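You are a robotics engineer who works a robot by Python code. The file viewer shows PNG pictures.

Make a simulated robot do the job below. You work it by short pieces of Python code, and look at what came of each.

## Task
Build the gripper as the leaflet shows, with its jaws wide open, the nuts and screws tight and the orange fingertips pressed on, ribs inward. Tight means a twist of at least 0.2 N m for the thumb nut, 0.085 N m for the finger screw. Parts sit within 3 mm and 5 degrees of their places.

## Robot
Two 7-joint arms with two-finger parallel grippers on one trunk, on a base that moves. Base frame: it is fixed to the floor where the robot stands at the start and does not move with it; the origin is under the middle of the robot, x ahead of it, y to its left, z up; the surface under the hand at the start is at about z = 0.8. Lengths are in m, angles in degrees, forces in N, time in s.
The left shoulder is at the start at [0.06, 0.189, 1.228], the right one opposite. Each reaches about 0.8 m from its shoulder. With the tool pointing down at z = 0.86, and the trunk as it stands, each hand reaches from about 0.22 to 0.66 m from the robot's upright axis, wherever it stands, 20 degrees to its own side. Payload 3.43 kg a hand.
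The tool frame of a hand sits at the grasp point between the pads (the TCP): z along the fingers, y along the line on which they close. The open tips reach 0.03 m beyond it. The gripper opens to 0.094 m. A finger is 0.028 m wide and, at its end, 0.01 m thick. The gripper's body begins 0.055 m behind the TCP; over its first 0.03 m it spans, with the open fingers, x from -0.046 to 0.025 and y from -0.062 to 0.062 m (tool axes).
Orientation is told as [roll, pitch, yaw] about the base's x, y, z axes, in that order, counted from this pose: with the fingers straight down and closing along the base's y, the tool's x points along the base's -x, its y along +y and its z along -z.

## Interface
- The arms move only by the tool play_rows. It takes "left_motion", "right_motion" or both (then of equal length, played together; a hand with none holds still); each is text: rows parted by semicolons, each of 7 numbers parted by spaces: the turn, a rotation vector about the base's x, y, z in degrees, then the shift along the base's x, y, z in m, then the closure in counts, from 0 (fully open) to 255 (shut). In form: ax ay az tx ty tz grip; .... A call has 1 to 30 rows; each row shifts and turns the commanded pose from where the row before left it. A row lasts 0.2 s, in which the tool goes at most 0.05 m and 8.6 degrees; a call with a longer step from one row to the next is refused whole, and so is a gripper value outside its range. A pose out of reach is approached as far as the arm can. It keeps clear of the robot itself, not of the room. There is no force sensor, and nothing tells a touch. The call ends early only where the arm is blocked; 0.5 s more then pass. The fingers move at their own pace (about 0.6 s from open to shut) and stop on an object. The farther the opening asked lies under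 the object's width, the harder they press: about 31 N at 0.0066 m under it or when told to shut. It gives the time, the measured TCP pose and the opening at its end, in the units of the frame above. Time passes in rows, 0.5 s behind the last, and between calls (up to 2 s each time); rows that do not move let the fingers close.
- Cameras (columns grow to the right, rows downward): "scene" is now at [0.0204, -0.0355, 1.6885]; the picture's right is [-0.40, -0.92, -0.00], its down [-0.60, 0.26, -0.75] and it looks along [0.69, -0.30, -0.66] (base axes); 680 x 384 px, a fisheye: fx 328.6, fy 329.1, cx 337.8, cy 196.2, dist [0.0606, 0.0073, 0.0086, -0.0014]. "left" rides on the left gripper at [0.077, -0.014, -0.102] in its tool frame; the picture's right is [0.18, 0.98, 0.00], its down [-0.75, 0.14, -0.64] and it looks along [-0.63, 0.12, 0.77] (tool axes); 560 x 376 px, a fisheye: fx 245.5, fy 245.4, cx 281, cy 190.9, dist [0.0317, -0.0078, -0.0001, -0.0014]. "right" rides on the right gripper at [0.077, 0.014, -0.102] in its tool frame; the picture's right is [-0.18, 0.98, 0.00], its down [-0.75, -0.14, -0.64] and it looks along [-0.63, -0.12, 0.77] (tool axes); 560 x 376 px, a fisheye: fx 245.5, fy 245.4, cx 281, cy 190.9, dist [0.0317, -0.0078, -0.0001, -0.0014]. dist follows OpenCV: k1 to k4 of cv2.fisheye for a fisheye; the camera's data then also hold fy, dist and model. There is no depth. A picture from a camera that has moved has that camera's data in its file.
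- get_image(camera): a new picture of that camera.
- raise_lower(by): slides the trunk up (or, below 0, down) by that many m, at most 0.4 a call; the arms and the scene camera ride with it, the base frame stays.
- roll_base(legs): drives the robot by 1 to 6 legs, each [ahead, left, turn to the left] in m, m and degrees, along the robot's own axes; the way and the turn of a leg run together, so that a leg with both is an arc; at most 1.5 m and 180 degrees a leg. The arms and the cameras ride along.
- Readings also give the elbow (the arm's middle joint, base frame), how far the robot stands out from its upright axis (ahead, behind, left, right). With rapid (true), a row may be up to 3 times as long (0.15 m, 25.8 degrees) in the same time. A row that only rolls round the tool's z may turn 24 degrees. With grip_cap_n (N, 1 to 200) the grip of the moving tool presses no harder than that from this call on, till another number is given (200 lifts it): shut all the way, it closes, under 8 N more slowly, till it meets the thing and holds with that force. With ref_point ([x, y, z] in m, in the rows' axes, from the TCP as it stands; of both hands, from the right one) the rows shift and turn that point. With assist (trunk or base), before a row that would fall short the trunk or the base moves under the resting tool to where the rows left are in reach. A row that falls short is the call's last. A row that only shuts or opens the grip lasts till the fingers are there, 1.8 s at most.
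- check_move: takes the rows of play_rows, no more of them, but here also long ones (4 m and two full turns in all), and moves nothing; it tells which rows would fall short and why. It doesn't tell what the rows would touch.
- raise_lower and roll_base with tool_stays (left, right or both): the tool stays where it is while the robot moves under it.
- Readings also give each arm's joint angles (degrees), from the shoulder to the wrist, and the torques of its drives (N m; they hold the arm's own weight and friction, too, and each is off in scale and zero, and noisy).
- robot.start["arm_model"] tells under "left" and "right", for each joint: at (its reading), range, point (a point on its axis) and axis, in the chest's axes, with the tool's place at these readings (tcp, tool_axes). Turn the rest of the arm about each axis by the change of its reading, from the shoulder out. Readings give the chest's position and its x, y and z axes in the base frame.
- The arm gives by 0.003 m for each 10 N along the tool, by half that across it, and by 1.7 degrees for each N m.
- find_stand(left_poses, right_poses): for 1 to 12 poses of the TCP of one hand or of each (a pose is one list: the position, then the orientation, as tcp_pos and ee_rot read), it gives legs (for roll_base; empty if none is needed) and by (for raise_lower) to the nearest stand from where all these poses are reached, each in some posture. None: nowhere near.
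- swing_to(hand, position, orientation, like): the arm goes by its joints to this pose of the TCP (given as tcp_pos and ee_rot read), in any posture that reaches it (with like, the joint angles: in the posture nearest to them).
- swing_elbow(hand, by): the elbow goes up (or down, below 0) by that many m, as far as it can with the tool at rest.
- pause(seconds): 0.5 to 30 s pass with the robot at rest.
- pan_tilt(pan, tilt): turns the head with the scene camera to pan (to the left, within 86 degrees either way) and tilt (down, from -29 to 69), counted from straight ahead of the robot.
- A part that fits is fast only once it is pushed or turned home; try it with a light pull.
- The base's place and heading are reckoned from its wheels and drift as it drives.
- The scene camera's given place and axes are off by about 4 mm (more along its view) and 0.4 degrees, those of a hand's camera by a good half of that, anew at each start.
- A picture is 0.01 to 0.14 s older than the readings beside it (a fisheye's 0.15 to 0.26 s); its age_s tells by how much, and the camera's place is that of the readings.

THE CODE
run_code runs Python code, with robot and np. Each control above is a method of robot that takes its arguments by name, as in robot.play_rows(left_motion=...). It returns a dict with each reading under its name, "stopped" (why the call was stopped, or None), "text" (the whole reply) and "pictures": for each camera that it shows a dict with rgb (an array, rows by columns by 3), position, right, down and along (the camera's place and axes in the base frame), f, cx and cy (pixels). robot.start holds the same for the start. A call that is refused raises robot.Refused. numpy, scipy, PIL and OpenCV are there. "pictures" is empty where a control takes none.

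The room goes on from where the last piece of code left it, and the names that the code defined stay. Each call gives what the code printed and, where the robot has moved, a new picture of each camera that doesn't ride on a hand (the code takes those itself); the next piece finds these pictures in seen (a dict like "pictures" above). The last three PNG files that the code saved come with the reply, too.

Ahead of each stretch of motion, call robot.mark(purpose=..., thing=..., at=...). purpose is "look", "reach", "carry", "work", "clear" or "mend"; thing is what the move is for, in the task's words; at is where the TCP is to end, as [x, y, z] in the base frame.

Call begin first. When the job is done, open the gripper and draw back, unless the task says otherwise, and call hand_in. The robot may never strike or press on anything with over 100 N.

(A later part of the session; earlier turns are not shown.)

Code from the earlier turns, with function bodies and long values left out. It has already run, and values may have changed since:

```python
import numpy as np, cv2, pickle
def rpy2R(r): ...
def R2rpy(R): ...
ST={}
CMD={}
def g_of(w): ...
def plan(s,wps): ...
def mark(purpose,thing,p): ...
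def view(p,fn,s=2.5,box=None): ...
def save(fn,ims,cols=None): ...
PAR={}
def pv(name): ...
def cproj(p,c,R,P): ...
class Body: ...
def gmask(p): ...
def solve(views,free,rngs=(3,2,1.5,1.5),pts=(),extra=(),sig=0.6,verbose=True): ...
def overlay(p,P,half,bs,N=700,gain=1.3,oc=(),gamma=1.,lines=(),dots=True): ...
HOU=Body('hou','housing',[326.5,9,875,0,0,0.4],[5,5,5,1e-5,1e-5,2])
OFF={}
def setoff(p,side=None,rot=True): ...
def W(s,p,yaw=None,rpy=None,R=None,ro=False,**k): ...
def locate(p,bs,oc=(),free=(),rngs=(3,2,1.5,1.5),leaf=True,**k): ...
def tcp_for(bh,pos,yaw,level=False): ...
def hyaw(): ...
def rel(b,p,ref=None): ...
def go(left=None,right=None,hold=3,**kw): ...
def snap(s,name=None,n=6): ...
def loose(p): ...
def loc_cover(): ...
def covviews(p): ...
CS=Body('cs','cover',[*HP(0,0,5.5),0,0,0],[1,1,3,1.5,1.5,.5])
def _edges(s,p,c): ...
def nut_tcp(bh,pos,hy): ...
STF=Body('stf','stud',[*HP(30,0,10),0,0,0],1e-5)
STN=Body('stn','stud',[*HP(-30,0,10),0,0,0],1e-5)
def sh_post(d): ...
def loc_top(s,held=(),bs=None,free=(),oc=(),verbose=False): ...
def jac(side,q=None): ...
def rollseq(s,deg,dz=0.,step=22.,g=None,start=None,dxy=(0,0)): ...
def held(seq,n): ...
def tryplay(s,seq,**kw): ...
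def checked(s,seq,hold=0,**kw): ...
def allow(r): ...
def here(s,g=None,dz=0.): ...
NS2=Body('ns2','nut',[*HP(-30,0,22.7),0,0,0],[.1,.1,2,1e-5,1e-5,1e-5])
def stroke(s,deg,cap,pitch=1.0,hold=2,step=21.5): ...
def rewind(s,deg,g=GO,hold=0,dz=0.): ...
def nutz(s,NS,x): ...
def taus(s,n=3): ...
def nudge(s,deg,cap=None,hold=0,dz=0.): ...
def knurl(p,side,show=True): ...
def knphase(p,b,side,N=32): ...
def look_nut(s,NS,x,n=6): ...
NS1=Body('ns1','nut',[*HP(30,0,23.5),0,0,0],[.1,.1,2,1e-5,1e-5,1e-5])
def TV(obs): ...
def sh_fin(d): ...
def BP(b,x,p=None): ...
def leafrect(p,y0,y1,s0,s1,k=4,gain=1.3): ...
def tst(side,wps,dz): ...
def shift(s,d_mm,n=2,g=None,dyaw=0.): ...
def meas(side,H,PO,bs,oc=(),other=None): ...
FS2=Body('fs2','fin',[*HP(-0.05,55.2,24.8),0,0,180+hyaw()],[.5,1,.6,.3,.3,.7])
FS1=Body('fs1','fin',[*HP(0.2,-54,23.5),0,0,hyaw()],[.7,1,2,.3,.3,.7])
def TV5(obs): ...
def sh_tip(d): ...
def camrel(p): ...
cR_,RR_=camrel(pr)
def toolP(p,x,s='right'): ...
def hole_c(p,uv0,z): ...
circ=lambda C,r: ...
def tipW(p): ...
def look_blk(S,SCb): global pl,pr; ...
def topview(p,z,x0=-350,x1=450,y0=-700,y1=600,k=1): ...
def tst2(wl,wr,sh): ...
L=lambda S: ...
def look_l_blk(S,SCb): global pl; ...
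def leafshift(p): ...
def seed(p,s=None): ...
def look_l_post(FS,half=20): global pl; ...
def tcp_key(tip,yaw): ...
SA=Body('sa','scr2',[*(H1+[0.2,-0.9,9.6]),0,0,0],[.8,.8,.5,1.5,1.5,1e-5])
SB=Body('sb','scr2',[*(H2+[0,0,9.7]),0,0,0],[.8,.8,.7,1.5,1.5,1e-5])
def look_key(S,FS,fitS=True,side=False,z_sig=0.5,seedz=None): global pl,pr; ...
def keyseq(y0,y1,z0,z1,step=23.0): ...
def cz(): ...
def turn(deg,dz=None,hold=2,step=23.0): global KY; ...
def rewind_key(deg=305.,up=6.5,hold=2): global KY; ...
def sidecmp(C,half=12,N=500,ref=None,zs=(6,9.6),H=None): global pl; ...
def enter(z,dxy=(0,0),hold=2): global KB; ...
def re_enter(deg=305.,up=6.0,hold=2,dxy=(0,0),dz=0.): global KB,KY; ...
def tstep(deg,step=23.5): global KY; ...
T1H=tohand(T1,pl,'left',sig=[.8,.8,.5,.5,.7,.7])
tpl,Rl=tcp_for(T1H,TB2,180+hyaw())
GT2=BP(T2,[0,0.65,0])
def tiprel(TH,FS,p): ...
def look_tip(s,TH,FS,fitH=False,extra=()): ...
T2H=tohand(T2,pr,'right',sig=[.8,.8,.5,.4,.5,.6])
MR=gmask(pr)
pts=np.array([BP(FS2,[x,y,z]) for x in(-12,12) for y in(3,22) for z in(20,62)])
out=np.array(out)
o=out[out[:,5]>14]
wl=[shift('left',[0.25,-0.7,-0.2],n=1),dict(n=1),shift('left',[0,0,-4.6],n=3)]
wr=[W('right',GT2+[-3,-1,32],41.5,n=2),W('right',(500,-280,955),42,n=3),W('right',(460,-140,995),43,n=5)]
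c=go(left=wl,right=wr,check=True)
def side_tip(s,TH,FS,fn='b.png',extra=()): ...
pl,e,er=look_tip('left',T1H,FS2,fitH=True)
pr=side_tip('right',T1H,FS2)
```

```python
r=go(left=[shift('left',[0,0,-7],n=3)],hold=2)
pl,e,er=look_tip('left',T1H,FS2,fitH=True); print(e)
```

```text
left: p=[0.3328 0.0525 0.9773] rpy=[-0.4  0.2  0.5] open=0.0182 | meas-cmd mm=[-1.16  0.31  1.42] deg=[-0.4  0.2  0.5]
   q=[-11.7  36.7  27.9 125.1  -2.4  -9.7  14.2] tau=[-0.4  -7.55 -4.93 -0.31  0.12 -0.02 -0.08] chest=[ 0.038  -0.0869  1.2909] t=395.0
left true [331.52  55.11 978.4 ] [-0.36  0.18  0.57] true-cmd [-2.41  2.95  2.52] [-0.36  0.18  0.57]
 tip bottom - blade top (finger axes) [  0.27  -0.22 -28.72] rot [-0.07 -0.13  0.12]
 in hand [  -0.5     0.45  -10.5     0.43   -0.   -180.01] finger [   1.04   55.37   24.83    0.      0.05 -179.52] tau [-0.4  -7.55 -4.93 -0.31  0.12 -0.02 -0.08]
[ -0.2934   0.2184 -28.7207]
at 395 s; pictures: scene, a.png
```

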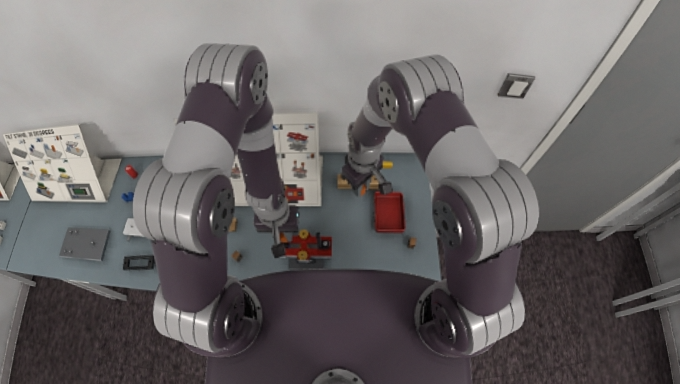

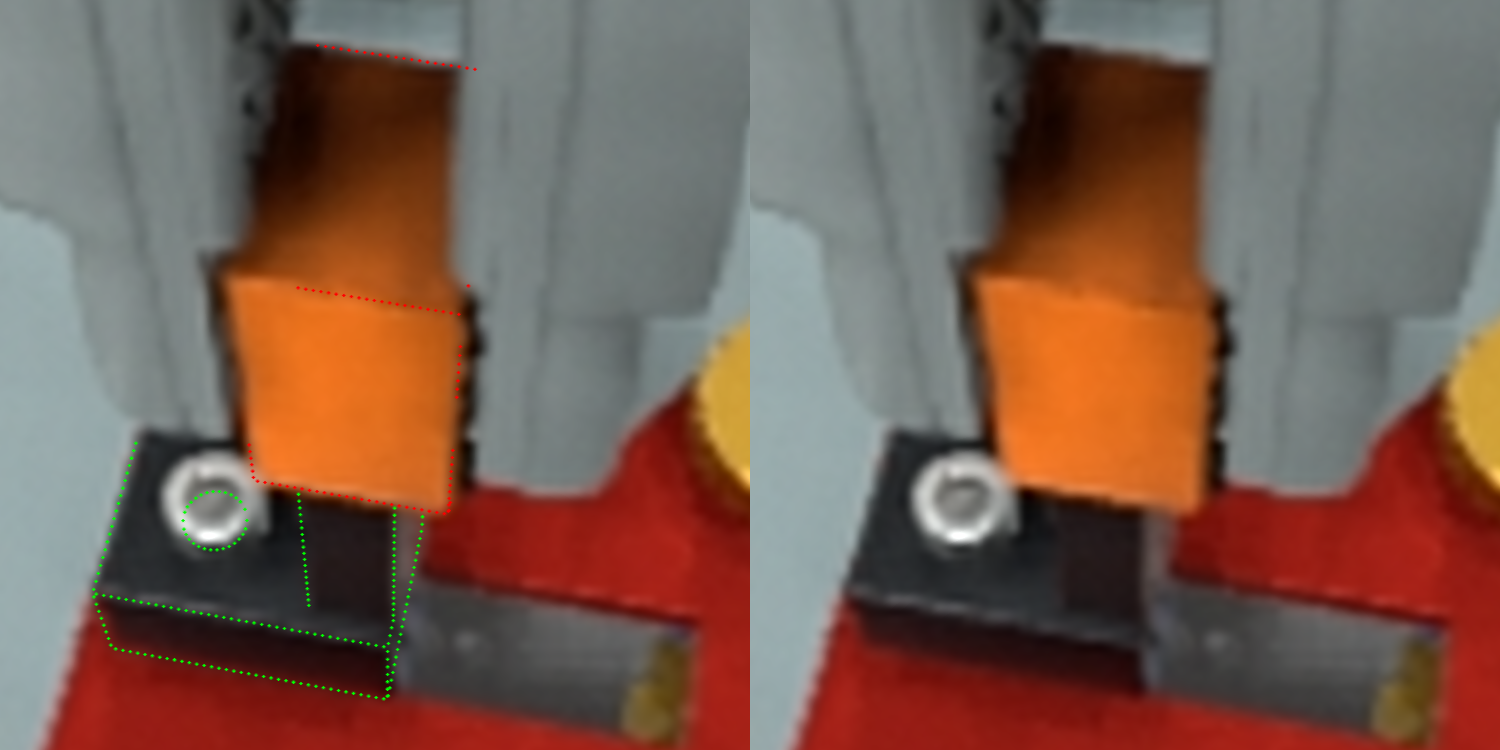

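```python
r=go(left=[shift('left',[0,0,-6],n=3)],hold=2)
pl,e,er=look_tip('left',T1H,FS2,fitH=True); print(e)
```

```text
left: p=[0.3328 0.0523 0.9768] rpy=[-0.3  0.1  0.6] open=0.0182 | meas-cmd mm=[-1.14  0.17  6.92] deg=[-0.3  0.1  0.6]
   q=[-11.8  36.9  27.9 124.8  -1.9  -9.6  13.7] tau=[-0.93 -4.97 -3.33 -0.51  0.05 -0.31 -0.07] chest=[ 0.0361 -0.0868  1.2912] t=396.1
left true [331.62  54.97 977.88] [-0.28  0.13  0.55] true-cmd [-2.32  2.81  8.  ] [-0.28  0.12  0.55]
 tip bottom - blade top (finger axes) [  0.11  -0.16 -29.17] rot [-0.23 -0.05  0.13]
 in hand [  -0.56    0.45  -10.43    0.49   -0.06 -180.02] finger [   1.04   55.37   24.83   -0.02    0.01 -179.56] tau [-0.93 -4.97 -3.33 -0.51  0.05 -0.31 -0.07]
[ -0.1196   0.1517 -29.171 ]
at 396 s; pictures: scene, a.png
```

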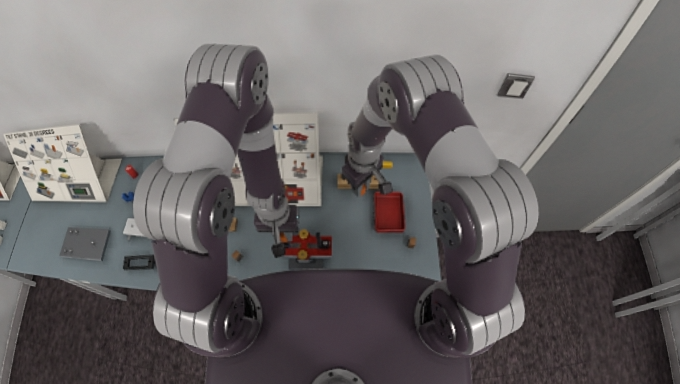

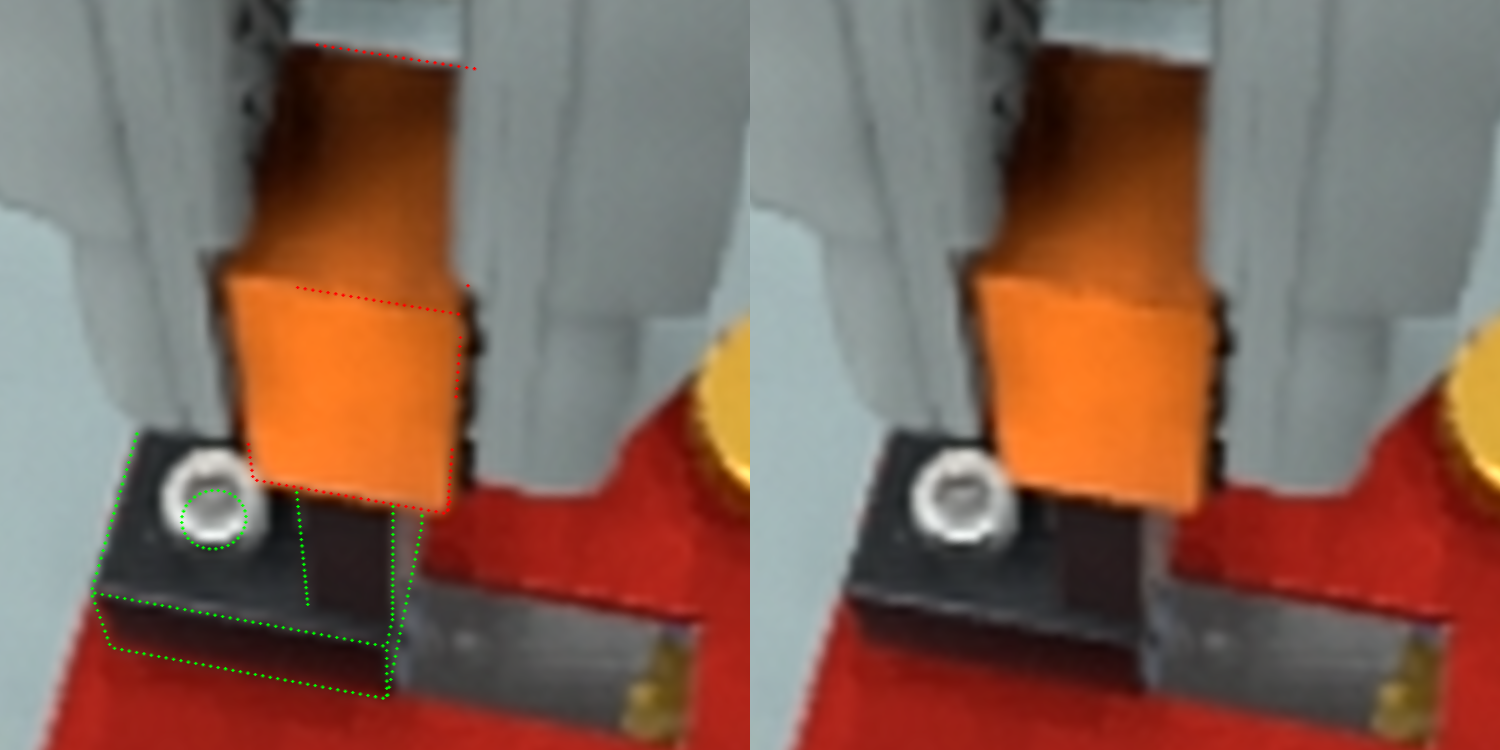

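```python
import inspect
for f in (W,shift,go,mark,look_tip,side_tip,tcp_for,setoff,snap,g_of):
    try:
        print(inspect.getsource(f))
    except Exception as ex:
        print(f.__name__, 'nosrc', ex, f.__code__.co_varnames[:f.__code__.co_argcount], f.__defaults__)
print(CMD, OFF)
print({k:v for k,v in ST.items() if k not in ('pictures','text')} if isinstance(ST,dict) else ST)
```

```text
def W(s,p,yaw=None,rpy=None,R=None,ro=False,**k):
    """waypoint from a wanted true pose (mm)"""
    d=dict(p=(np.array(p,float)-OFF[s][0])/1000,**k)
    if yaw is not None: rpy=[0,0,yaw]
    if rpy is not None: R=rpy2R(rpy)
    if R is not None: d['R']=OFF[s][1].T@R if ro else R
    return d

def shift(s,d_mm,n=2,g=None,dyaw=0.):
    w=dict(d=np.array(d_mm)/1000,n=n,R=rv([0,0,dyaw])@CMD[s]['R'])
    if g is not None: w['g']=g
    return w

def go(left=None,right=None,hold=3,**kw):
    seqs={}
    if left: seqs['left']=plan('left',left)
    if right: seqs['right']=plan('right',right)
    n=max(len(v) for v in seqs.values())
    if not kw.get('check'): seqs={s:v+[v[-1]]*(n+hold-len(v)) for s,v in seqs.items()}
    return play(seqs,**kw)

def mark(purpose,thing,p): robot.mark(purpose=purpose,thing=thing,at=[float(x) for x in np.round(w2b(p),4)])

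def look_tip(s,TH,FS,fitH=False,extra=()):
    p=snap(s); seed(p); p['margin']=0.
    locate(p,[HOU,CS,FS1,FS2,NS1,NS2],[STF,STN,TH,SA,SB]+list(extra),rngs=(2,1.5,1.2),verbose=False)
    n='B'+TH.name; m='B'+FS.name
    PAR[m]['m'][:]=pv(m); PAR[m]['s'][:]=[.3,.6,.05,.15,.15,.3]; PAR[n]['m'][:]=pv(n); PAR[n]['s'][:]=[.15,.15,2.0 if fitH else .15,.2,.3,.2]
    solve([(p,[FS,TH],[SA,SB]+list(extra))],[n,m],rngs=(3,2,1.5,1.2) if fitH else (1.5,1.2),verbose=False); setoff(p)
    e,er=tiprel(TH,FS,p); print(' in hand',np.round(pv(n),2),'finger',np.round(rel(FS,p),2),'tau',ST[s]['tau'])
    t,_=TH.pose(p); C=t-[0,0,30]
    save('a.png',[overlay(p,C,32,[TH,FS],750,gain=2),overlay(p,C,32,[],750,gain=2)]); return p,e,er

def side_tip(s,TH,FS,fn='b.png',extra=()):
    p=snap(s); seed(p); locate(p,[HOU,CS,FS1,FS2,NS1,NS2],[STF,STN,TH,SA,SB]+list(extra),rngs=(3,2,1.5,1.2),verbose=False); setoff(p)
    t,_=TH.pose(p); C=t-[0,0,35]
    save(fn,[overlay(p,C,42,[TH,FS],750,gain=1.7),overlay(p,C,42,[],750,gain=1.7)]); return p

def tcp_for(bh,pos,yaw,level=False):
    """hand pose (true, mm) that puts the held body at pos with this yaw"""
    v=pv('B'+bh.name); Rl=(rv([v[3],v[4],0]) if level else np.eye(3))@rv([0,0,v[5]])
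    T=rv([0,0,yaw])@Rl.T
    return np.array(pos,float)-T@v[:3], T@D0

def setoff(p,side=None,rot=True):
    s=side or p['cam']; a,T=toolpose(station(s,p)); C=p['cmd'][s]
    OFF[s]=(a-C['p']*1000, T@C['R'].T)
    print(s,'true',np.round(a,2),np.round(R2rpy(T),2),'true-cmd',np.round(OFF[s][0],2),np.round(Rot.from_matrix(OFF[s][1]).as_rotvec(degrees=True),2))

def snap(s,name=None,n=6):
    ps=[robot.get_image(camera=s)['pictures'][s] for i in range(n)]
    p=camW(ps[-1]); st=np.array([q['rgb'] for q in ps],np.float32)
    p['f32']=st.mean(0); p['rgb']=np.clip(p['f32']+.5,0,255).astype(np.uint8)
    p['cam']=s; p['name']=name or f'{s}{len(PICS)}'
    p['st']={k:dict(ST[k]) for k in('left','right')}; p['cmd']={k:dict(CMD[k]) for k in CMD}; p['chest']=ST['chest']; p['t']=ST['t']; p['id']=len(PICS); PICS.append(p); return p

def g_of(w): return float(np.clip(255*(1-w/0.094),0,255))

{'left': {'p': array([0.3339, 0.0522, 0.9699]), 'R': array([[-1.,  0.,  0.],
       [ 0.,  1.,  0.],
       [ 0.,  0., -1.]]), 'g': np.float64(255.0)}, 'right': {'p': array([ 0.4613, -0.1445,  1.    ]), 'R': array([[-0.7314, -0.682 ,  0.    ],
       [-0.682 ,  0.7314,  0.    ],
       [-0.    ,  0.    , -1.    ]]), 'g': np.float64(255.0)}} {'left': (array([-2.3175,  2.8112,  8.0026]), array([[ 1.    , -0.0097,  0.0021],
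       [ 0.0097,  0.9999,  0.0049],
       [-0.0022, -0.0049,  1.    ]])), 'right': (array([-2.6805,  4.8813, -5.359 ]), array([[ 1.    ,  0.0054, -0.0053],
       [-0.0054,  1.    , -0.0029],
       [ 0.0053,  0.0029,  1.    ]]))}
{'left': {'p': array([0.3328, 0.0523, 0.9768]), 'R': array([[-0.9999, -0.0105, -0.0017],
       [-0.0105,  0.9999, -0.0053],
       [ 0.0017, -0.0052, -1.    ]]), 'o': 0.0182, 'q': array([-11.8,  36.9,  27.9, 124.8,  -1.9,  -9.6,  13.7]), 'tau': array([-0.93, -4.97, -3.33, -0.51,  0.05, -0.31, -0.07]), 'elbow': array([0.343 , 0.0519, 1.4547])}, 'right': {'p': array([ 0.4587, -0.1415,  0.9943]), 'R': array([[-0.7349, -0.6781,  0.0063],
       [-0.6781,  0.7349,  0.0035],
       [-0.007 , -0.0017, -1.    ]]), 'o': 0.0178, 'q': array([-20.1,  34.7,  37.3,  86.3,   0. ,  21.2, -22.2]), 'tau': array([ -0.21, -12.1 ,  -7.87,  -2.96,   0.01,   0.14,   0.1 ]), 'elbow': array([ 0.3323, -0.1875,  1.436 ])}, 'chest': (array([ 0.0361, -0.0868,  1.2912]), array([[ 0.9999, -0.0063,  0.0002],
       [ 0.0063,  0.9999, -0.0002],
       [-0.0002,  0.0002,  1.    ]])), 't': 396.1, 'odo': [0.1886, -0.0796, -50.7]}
at 396 s; pictures: none, as the robot has not moved
```

```python
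mark('clear','first orange tip',np.array([331.6,55,1012])/1000)
r=go(left=[shift('left',[0,0,6.5],n=2),dict(d=[0,0,0],g=g_of(0.034),n=1)],hold=2)
print(r['stopped'],ST['left']['p'],ST['left']['o'],CMD['left']['p'])
p=snap('left'); seed(p); locate(p,[HOU,CS,FS1,FS2,NS1,NS2],[STF,STN,T1H,SA,SB],rngs=(3,2,1.5,1.2),verbose=False); setoff(p)
view(p,'a.png')
print(rel(FS2,p),rel(FS1,p))
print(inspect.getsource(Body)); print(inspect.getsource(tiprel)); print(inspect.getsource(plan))
```

```text
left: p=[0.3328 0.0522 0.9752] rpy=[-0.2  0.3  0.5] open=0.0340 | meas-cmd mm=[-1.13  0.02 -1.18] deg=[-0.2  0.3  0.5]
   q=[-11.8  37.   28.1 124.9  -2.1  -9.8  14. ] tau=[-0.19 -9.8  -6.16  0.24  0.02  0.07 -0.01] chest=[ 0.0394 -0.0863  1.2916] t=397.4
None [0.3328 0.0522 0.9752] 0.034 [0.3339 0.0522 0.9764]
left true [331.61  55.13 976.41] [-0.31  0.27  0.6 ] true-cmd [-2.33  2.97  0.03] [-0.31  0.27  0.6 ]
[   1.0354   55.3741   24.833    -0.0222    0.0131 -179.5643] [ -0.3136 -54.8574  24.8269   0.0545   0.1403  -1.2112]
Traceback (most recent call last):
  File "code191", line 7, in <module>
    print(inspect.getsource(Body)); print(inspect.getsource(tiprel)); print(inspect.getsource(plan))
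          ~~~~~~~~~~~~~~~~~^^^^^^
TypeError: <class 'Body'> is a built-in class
at 397 s; pictures: scene, a.png
```

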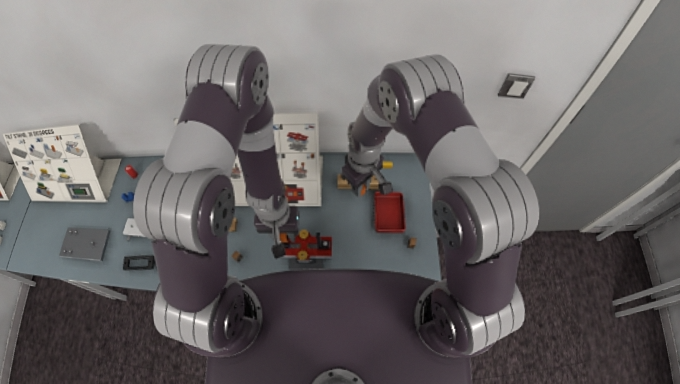

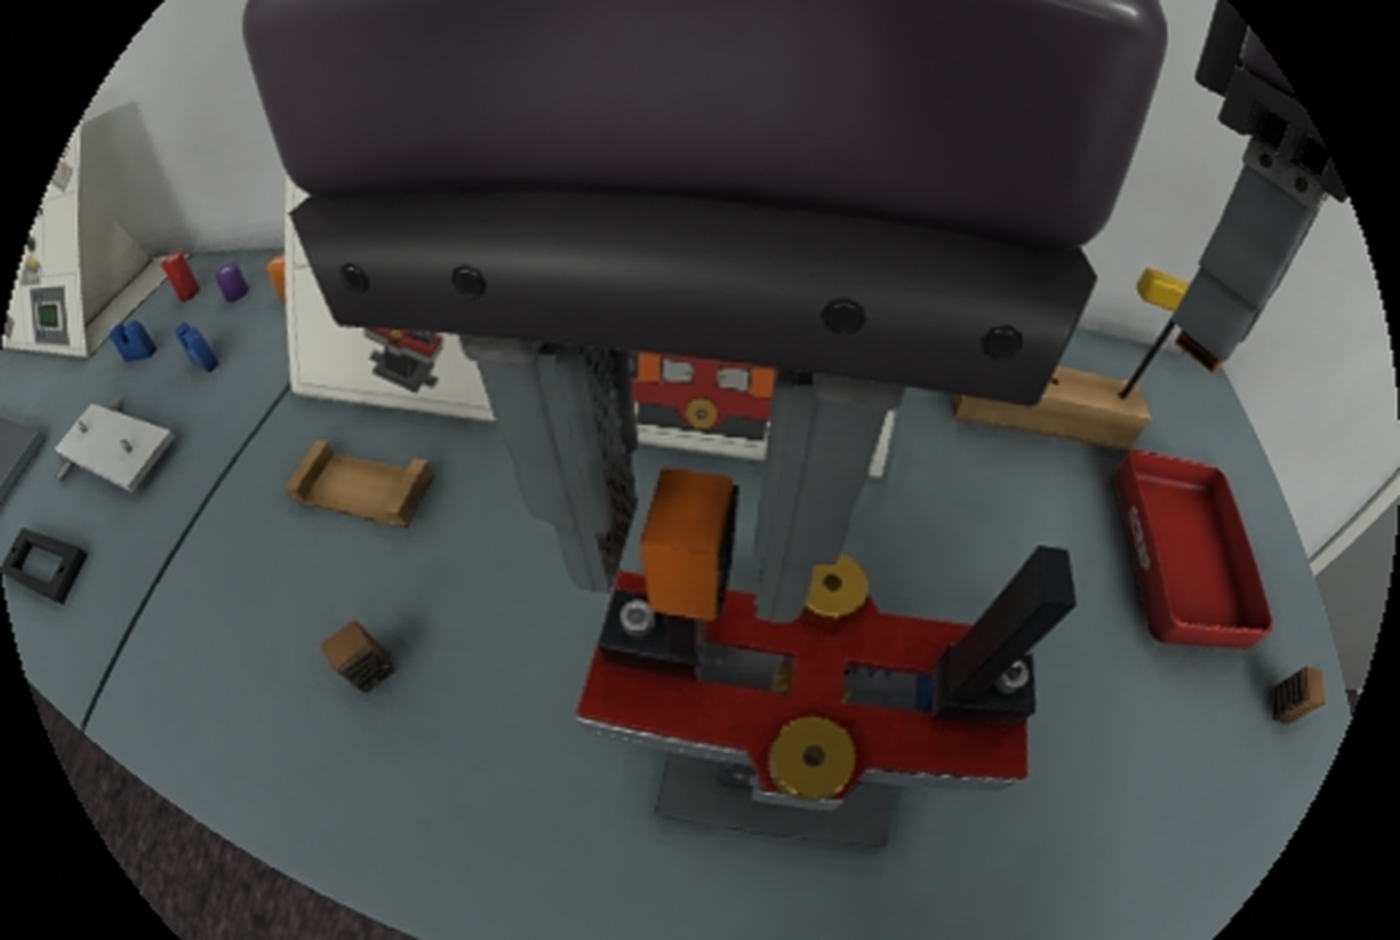

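```python
print(pv('BT1H') if 'BT1H' in PAR else [k for k in PAR if 'T' in k], T1H.name, T2H.name, pv('B'+T2H.name))
print(BP(FS2,[0,12.25,63.6]),BP(FS1,[0,12.25,63.6]),hyaw())
```

```text
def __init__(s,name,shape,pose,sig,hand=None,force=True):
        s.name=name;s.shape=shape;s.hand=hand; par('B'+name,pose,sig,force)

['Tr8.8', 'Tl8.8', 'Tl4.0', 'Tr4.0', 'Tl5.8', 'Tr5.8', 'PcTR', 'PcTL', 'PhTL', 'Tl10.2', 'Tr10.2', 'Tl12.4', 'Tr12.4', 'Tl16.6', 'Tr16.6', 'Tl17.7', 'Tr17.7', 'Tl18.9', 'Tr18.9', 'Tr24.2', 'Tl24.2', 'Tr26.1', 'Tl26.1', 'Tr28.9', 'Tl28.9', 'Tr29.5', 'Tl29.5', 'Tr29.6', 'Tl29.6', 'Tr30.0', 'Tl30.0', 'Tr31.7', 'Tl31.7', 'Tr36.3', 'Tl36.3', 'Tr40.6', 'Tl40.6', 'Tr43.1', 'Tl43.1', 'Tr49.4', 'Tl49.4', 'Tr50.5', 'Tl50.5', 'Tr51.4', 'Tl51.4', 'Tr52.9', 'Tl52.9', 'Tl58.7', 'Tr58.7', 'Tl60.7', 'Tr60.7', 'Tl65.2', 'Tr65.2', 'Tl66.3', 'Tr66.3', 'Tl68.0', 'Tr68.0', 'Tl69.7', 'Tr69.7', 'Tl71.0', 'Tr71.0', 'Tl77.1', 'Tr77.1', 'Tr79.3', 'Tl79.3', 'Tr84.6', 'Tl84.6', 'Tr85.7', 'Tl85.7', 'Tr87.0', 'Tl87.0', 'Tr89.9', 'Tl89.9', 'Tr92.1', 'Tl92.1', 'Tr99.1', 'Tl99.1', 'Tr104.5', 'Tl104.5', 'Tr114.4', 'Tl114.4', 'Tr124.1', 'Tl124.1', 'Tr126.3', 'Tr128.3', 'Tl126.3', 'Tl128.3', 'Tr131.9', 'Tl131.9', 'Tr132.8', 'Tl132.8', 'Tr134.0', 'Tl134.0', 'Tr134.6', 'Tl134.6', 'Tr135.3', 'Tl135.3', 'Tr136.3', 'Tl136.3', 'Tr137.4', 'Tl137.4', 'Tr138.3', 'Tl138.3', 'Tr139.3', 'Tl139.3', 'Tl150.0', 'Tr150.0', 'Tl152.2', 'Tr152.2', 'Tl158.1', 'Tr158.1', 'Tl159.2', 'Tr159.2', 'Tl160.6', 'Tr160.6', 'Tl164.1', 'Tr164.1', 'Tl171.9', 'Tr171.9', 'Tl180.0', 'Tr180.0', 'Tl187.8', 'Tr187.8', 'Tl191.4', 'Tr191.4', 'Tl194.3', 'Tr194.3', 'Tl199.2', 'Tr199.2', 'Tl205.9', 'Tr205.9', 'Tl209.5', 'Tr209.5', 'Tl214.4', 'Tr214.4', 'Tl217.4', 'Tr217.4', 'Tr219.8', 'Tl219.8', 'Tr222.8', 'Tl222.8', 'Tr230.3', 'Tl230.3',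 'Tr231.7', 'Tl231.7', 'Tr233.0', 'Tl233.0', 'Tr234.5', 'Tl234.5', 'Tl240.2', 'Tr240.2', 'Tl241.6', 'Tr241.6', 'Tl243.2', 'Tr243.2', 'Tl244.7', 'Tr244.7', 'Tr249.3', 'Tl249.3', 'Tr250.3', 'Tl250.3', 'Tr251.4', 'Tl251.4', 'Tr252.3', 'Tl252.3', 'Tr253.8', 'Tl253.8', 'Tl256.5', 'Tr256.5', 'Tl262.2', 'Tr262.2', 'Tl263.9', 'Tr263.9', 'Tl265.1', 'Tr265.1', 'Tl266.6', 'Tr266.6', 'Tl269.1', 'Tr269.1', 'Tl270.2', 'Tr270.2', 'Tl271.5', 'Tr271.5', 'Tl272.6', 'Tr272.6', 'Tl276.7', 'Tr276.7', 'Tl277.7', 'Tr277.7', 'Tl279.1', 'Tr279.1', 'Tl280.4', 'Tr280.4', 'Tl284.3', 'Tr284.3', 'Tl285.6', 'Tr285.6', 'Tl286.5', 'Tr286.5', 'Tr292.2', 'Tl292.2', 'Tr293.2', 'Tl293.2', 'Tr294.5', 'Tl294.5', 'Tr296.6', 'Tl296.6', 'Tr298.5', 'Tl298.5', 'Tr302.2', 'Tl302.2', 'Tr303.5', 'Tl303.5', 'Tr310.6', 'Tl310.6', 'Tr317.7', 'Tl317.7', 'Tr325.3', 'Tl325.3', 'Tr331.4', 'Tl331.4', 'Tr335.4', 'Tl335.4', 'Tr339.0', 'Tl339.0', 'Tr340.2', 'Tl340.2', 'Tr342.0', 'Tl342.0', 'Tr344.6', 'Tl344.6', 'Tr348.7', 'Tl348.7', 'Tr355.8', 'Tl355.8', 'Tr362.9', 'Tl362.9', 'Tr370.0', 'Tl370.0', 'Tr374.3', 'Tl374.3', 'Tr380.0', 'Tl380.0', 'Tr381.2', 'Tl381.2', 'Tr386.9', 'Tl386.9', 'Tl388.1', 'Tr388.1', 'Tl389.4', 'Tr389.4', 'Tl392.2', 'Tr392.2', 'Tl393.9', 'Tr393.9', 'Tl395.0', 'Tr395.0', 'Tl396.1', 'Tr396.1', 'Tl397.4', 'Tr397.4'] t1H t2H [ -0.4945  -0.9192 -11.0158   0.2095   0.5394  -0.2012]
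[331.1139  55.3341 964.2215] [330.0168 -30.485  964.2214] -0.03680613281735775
at 397 s; pictures: none, as the robot has not moved
```

```python
t=BP(FS2,[0,12.25,63.6+32.4-29.2])
T1S=Body('t1S',T1H.shape,[*t,0,0,hyaw()+rel(FS2,p)[5]],[.5,.5,1.5,.2,.2,.5])
solve([(p,[T1S],[FS2,SA,SB])],['Bt1S'],rngs=(3,2,1.5,1.2),verbose=False)
print(t,pv('Bt1S'),rel(T1S,p,FS2))
save('a.png',[overlay(p,t-[0,0,20],32,[T1S,FS2],750,gain=1.7),overlay(p,t-[0,0,20],32,[],750,gain=1.7)])
hp,hR=tcp_for(T2H,BP(FS1,[0,12.25,63.6+8+32.4]),hyaw()-1.2); print(hp,R2rpy(hR))
OFF['right']=(np.array([-2.5,4.7,-4.0]),np.eye(3))
Lw=[W('left',[331.6,55.3,1012],0,n=2),W('left',[335,150,1008],0,n=3),W('left',[305,192,950],-5,n=3),W('left',[250,230,900],-10,n=3)]
Rw=[dict(d=[0,0,0],n=3),W('right',[400,-100,1022],22,n=3),W('right',[345,-45,1024],3,n=3),W('right',hp,R=hR,n=3)]
c=go(left=Lw,right=Rw,check=True); print(c['text'])
for a,b in zip(plan('left',Lw)+[plan('left',Lw)[-1]],plan('right',Rw)): print(np.round(a[0]*1000),np.round(b[0]*1000),round(np.linalg.norm(a[0]-b[0])*1000))
```

```text
[331.1146  55.3354 967.4215] [ 330.8117   55.5694  968.0534   -0.1837    0.0961 -179.442 ] [ 0.3014 12.0141 67.4319  0.1609 -0.0841  0.1591]
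[ 330.6268  -29.6134 1015.637 ] [ 0.      0.     -1.0356]
every row is in reach
every row is in reach
[334.  52. 997.] [ 461. -145. 1000.] 234
[ 334.   52. 1012.] [ 461. -145. 1000.] 235
[ 335.   73. 1011.] [ 461. -145. 1000.] 252
[ 336.  114. 1010.] [ 450. -138. 1006.] 276
[ 337.  147. 1008.] [ 426. -122. 1019.] 283
[332. 164. 996.] [ 402. -105. 1026.] 279
[321. 177. 972.] [ 382.  -85. 1027.] 274
[307. 189. 950.] [ 361.  -64. 1028.] 270
[289. 203. 931.] [ 348.  -50. 1028.] 277
[268. 217. 913.] [ 341.  -43. 1026.] 293
[252. 227. 900.] [ 336.  -38. 1022.] 303
[252. 227. 900.] [ 333.  -34. 1020.] 299
at 397 s; pictures: scene, a.png
```

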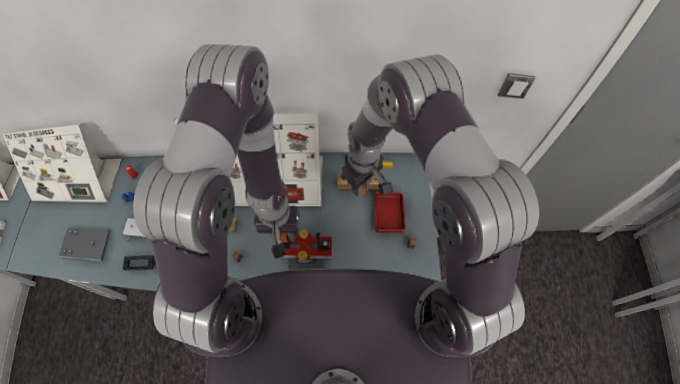

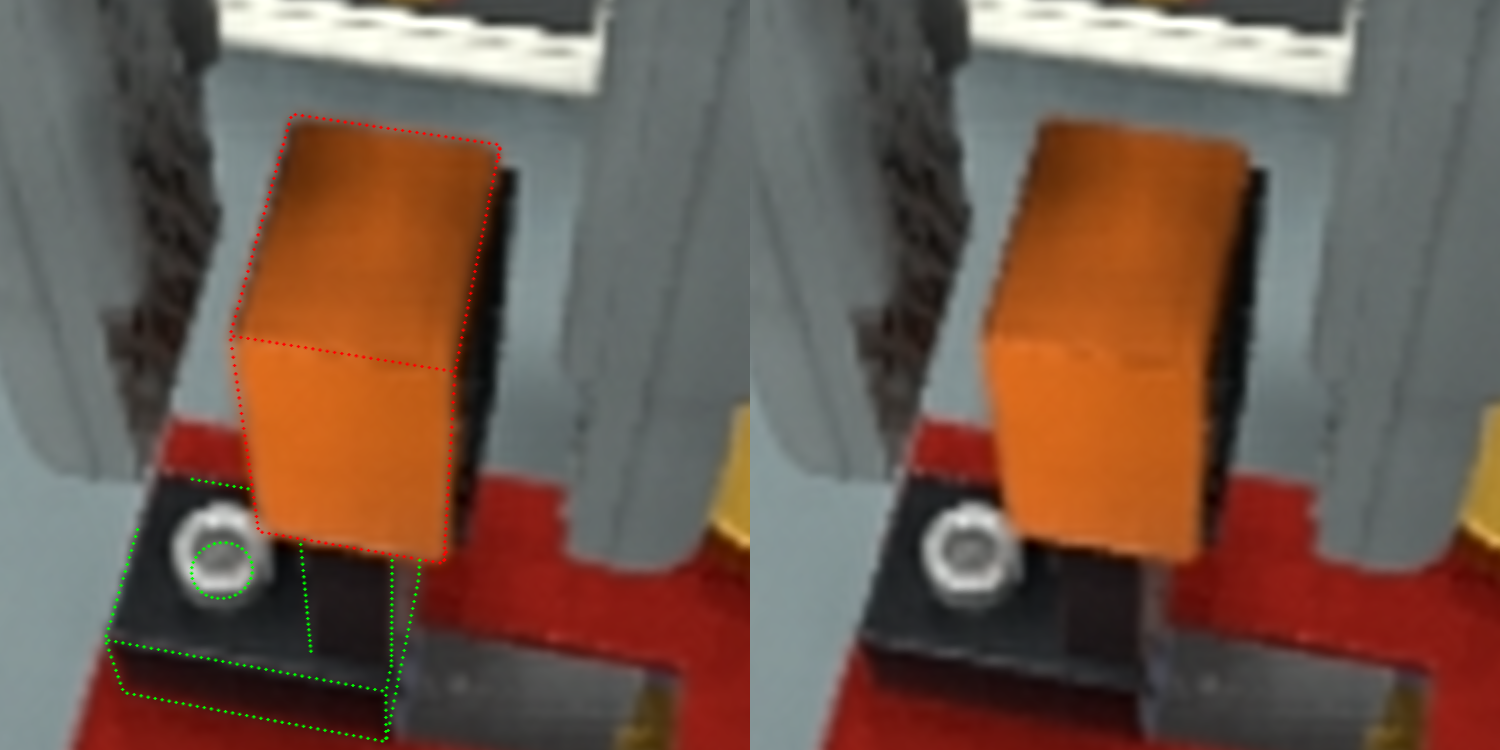

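```python
mark('carry','second orange tip',hp/1000)
r=go(left=Lw,right=Rw,hold=3); print(r['stopped'])
p,e,er=look_tip('right',T2H,FS1,extra=[T1S])
p2=side_tip('left',T2H,FS1,extra=[T1S])
print(e,er)
```

```text
left: p=[0.2518 0.227  0.8987] rpy=[-0.1  0.4 -9.6] open=0.0340 | meas-cmd mm=[-0.54  0.01 -1.27] deg=[-0.03  0.41  0.4 ]
   q=[ 38.1  51.1  38.4 115.6   0.5 -24.8 -48.4] tau=[ -0.15 -10.21  -5.     1.59   0.02   0.14  -0.05] chest=[ 0.0377 -0.0851  1.2982] t=401.5
right: p=[ 0.3319 -0.0322  1.0137] rpy=[-0.5 -0.1 -1.5] open=0.0178 | meas-cmd mm=[-1.26  2.08 -5.94] deg=[-0.5  -0.09 -0.46]
   q=[-45.9  25.7  42.   96.2  -1.5  16.3  49.1] tau=[ -0.28 -10.29  -7.27  -2.66  -0.07   0.18   0.17] chest=[ 0.0377 -0.0851  1.2982] t=401.5
None
right true [ 331.38  -28.07 1014.46] [-0.48 -0.14 -1.19] true-cmd [-1.75  6.24 -5.18] [-0.48 -0.13 -0.16]
 tip bottom - blade top (finger axes) [0.63 1.13 6.85] rot [-0.32  0.16 -0.22]
 in hand [ -0.51  -1.01 -11.01   0.19   0.48  -0.18] finger [ -0.35 -54.84  24.83   0.03   0.18  -1.12] tau [ -0.28 -10.29  -7.27  -2.66  -0.07   0.18   0.17]
left true [248.86 230.54 900.12] [-0.14  0.41 -9.39] true-cmd [-3.46  3.51  0.15] [-0.07  0.43  0.61]
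[0.6751 1.1106 6.8447] [-0.3206  0.1714 -0.2184]
at 402 s; pictures: scene, a.png, b.png
```

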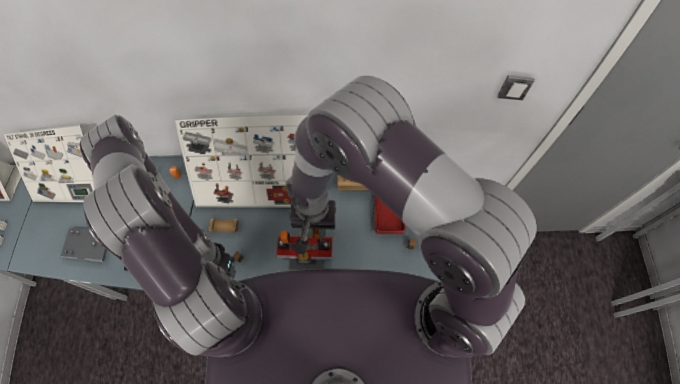

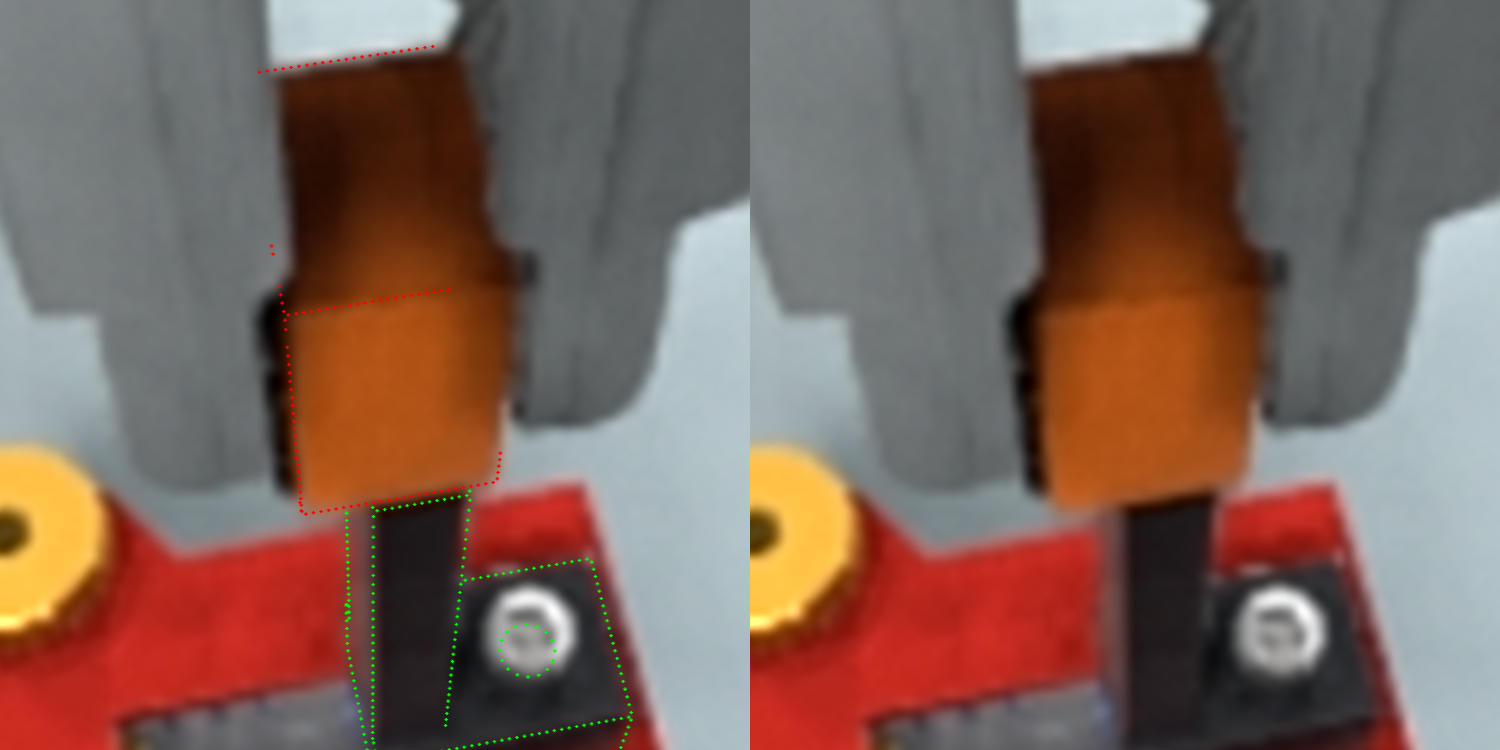

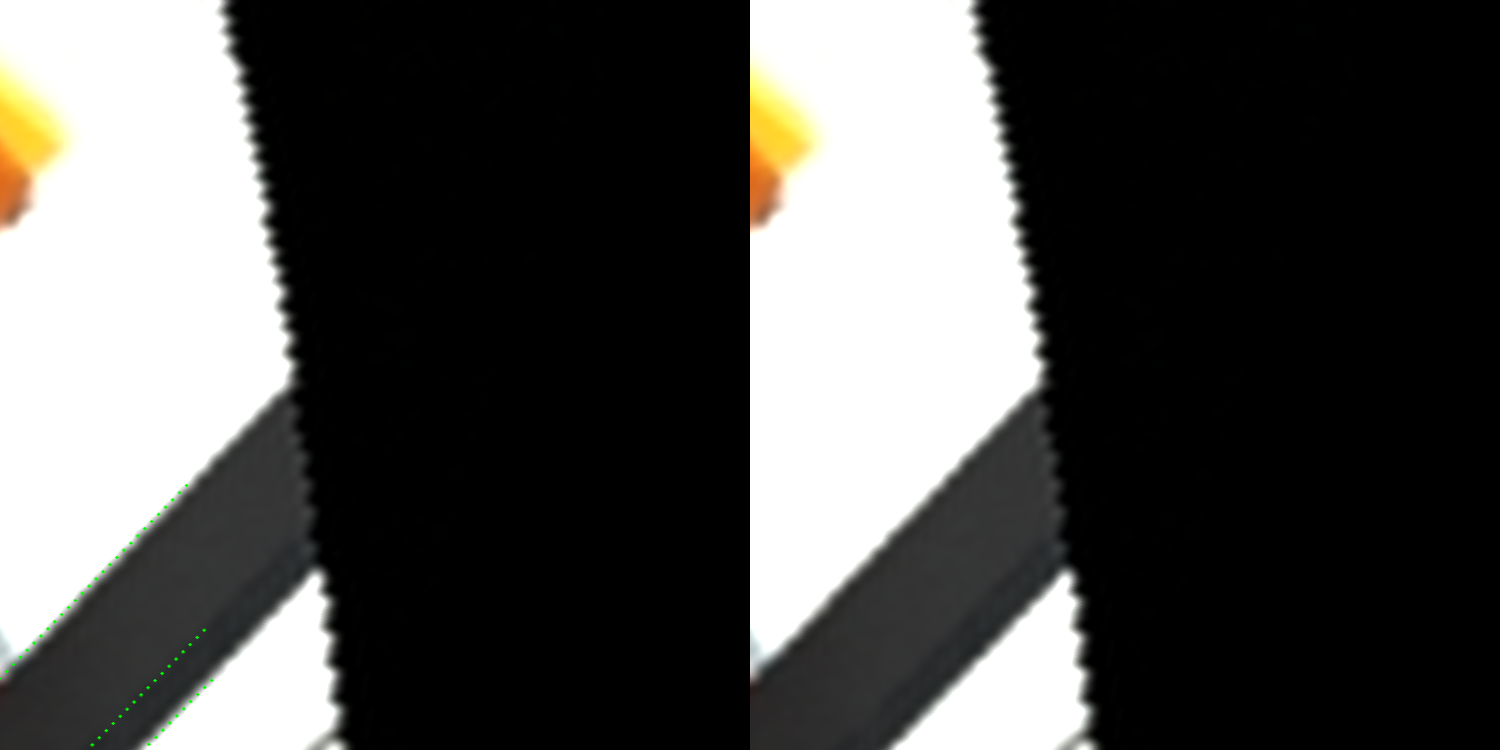

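```python
mark('carry','second orange tip',np.array([330.7,-29.2,1009])/1000)
r=go(right=[shift('right',[-e[0],-e[1]-0.1,-(e[2]-1.6)],n=3,dyaw=0.2)],hold=3); print(r['stopped'])
p,e,er=look_tip('right',T2H,FS1,extra=[T1S]); print(e,er)
```

```text
right: p=[ 0.3313 -0.0333  1.0088] rpy=[-0.5 -0.6 -0.9] open=0.0178 | meas-cmd mm=[-1.18  2.23 -5.59] deg=[-0.51 -0.59 -0.07]
   q=[-46.2  26.   42.6  96.2  -3.   15.1  50.3] tau=[ -0.2  -10.1   -7.34  -2.58   0.02   0.09   0.11] chest=[ 0.0376 -0.0849  1.2982] t=402.8
None
right true [ 329.97  -30.91 1009.63] [-0.53 -0.57 -0.79] true-cmd [-2.48  4.61 -4.76] [-0.54 -0.56  0.05]
 tip bottom - blade top (finger axes) [-0.41 -1.81  2.01] rot [-0.38 -0.25  0.19]
 in hand [ -0.58  -1.05 -11.01   0.2    0.5   -0.17] finger [ -0.38 -54.82  24.82   0.05   0.18  -1.12] tau [ -0.2  -10.1   -7.34  -2.58   0.02   0.09   0.11]
[-0.4388 -1.7984  2.007 ] [-0.3807 -0.2458  0.1914]
at 403 s; pictures: scene, a.png
```

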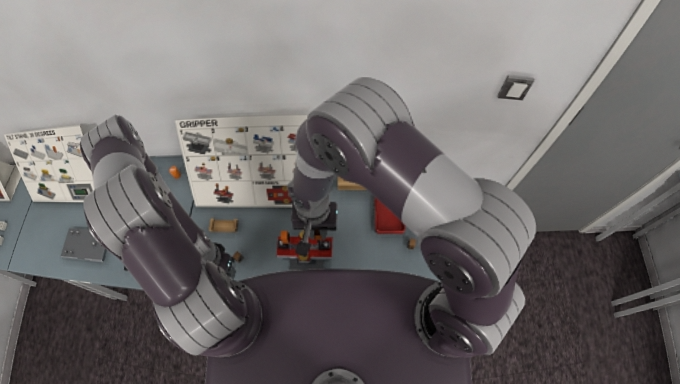

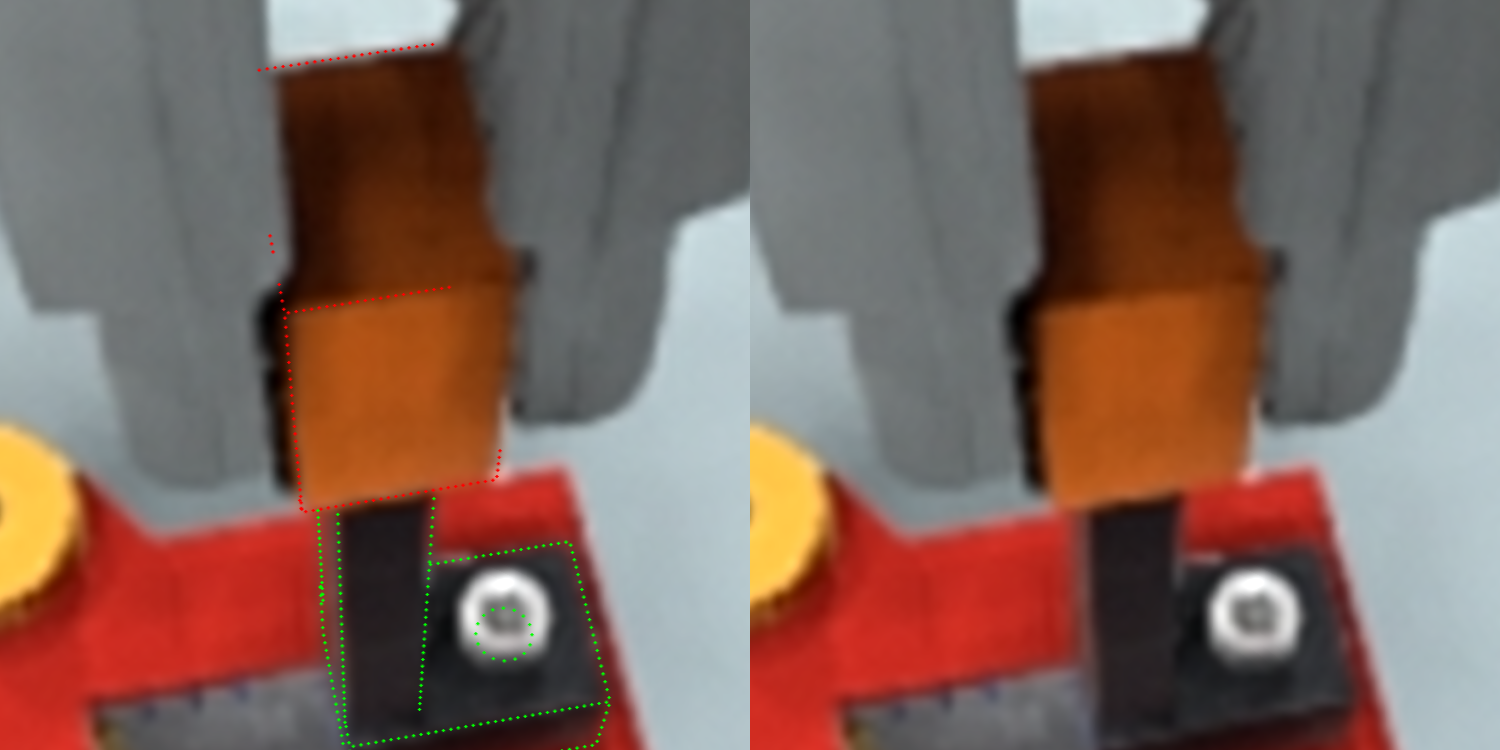

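```python
r=go(right=[shift('right',[0.25,1.0,-0.6],n=3)],hold=3); print(r['stopped'])
p,e,er=look_tip('right',T2H,FS1,extra=[T1S]); print(e,er)
```

```text
right: p=[ 0.3318 -0.0311  1.0074] rpy=[-0.5 -0.6 -0.9] open=0.0178 | meas-cmd mm=[-0.95  3.41 -6.39] deg=[-0.51 -0.59 -0.07]
   q=[-46.3  26.3  42.5  95.9  -3.   15.1  50.4] tau=[ -0.17 -10.41  -7.23  -2.5   -0.01   0.1    0.12] chest=[ 0.0376 -0.0849  1.2982] t=404.1
None
right true [ 330.29  -29.83 1008.54] [-0.49 -0.55 -0.8 ] true-cmd [-2.41  4.7  -5.25] [-0.49 -0.54  0.04]
 tip bottom - blade top (finger axes) [-0.11 -0.84  0.93] rot [-0.29 -0.26  0.14]
 in hand [ -0.6   -1.07 -11.     0.23   0.47  -0.17] finger [ -0.39 -54.68  24.82   0.04   0.18  -1.08] tau [ -0.17 -10.41  -7.23  -2.5   -0.01   0.1    0.12]
[-0.1278 -0.8399  0.9322] [-0.298  -0.2523  0.1434]
at 404 s; pictures: scene, a.png
```

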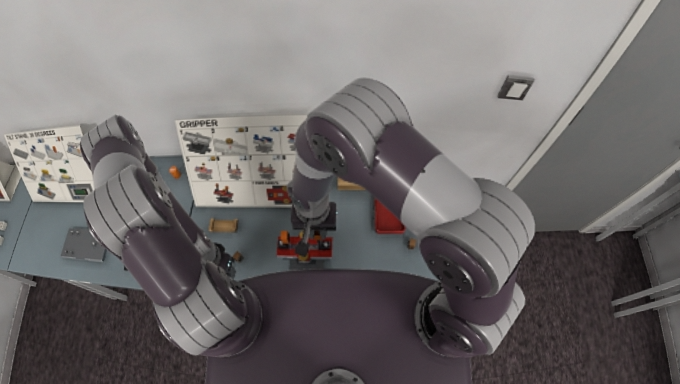

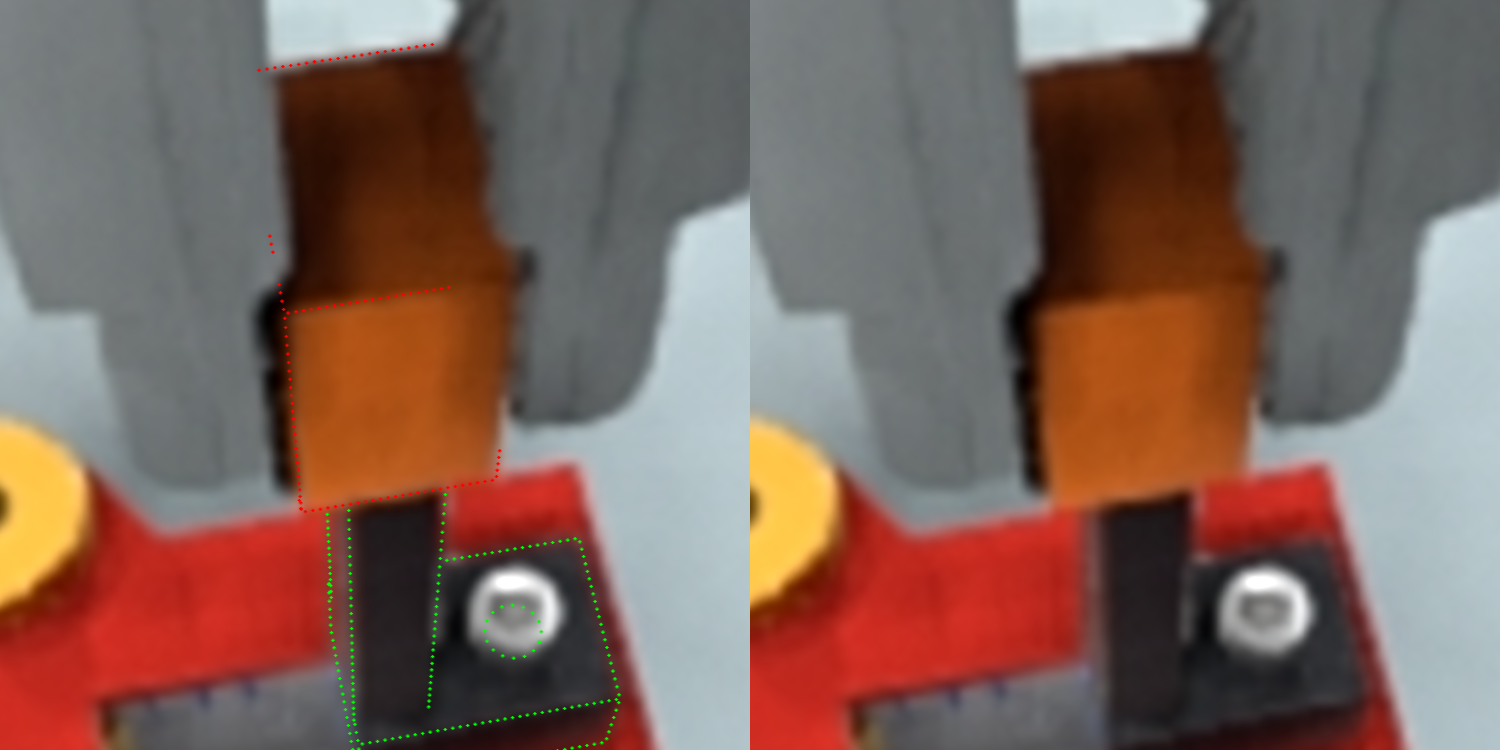

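```python
mark('work','second orange tip',np.array([330.4,-29.1,978.5])/1000)
r=go(right=[shift('right',[0.15,0.65,0],n=2),shift('right',[0,0,-4.8],n=3)],hold=3); print(r['stopped'])
p,e,er=look_tip('right',T2H,FS1,extra=[T1S]); print(e,er)
```

```text
right: p=[ 0.3308 -0.0311  1.0029] rpy=[-0.5 -0.6 -0.9] open=0.0178 | meas-cmd mm=[-2.1   2.8  -6.09] deg=[-0.51 -0.59 -0.07]
   q=[-46.4  27.2  42.7  95.3  -3.1  14.7  50.6] tau=[ -0.16 -10.31  -7.34  -2.77  -0.04   0.16   0.13] chest=[ 0.0374 -0.085   1.2982] t=405.8
None
right true [ 330.44  -28.94 1003.82] [-0.49 -0.57 -0.8 ] true-cmd [-2.41  4.93 -5.17] [-0.49 -0.56  0.03]
 tip bottom - blade top (finger axes) [ 0.   -0.26 -3.76] rot [-0.28 -0.25  0.04]
 in hand [ -0.6   -1.08 -10.97   0.26   0.49  -0.17] finger [ -0.33 -54.35  24.82   0.06   0.17  -0.99] tau [ -0.16 -10.31  -7.34  -2.77  -0.04   0.16   0.13]
[-0.0137 -0.2532 -3.7583] [-0.287  -0.2406  0.0448]
at 406 s; pictures: scene, a.png
```

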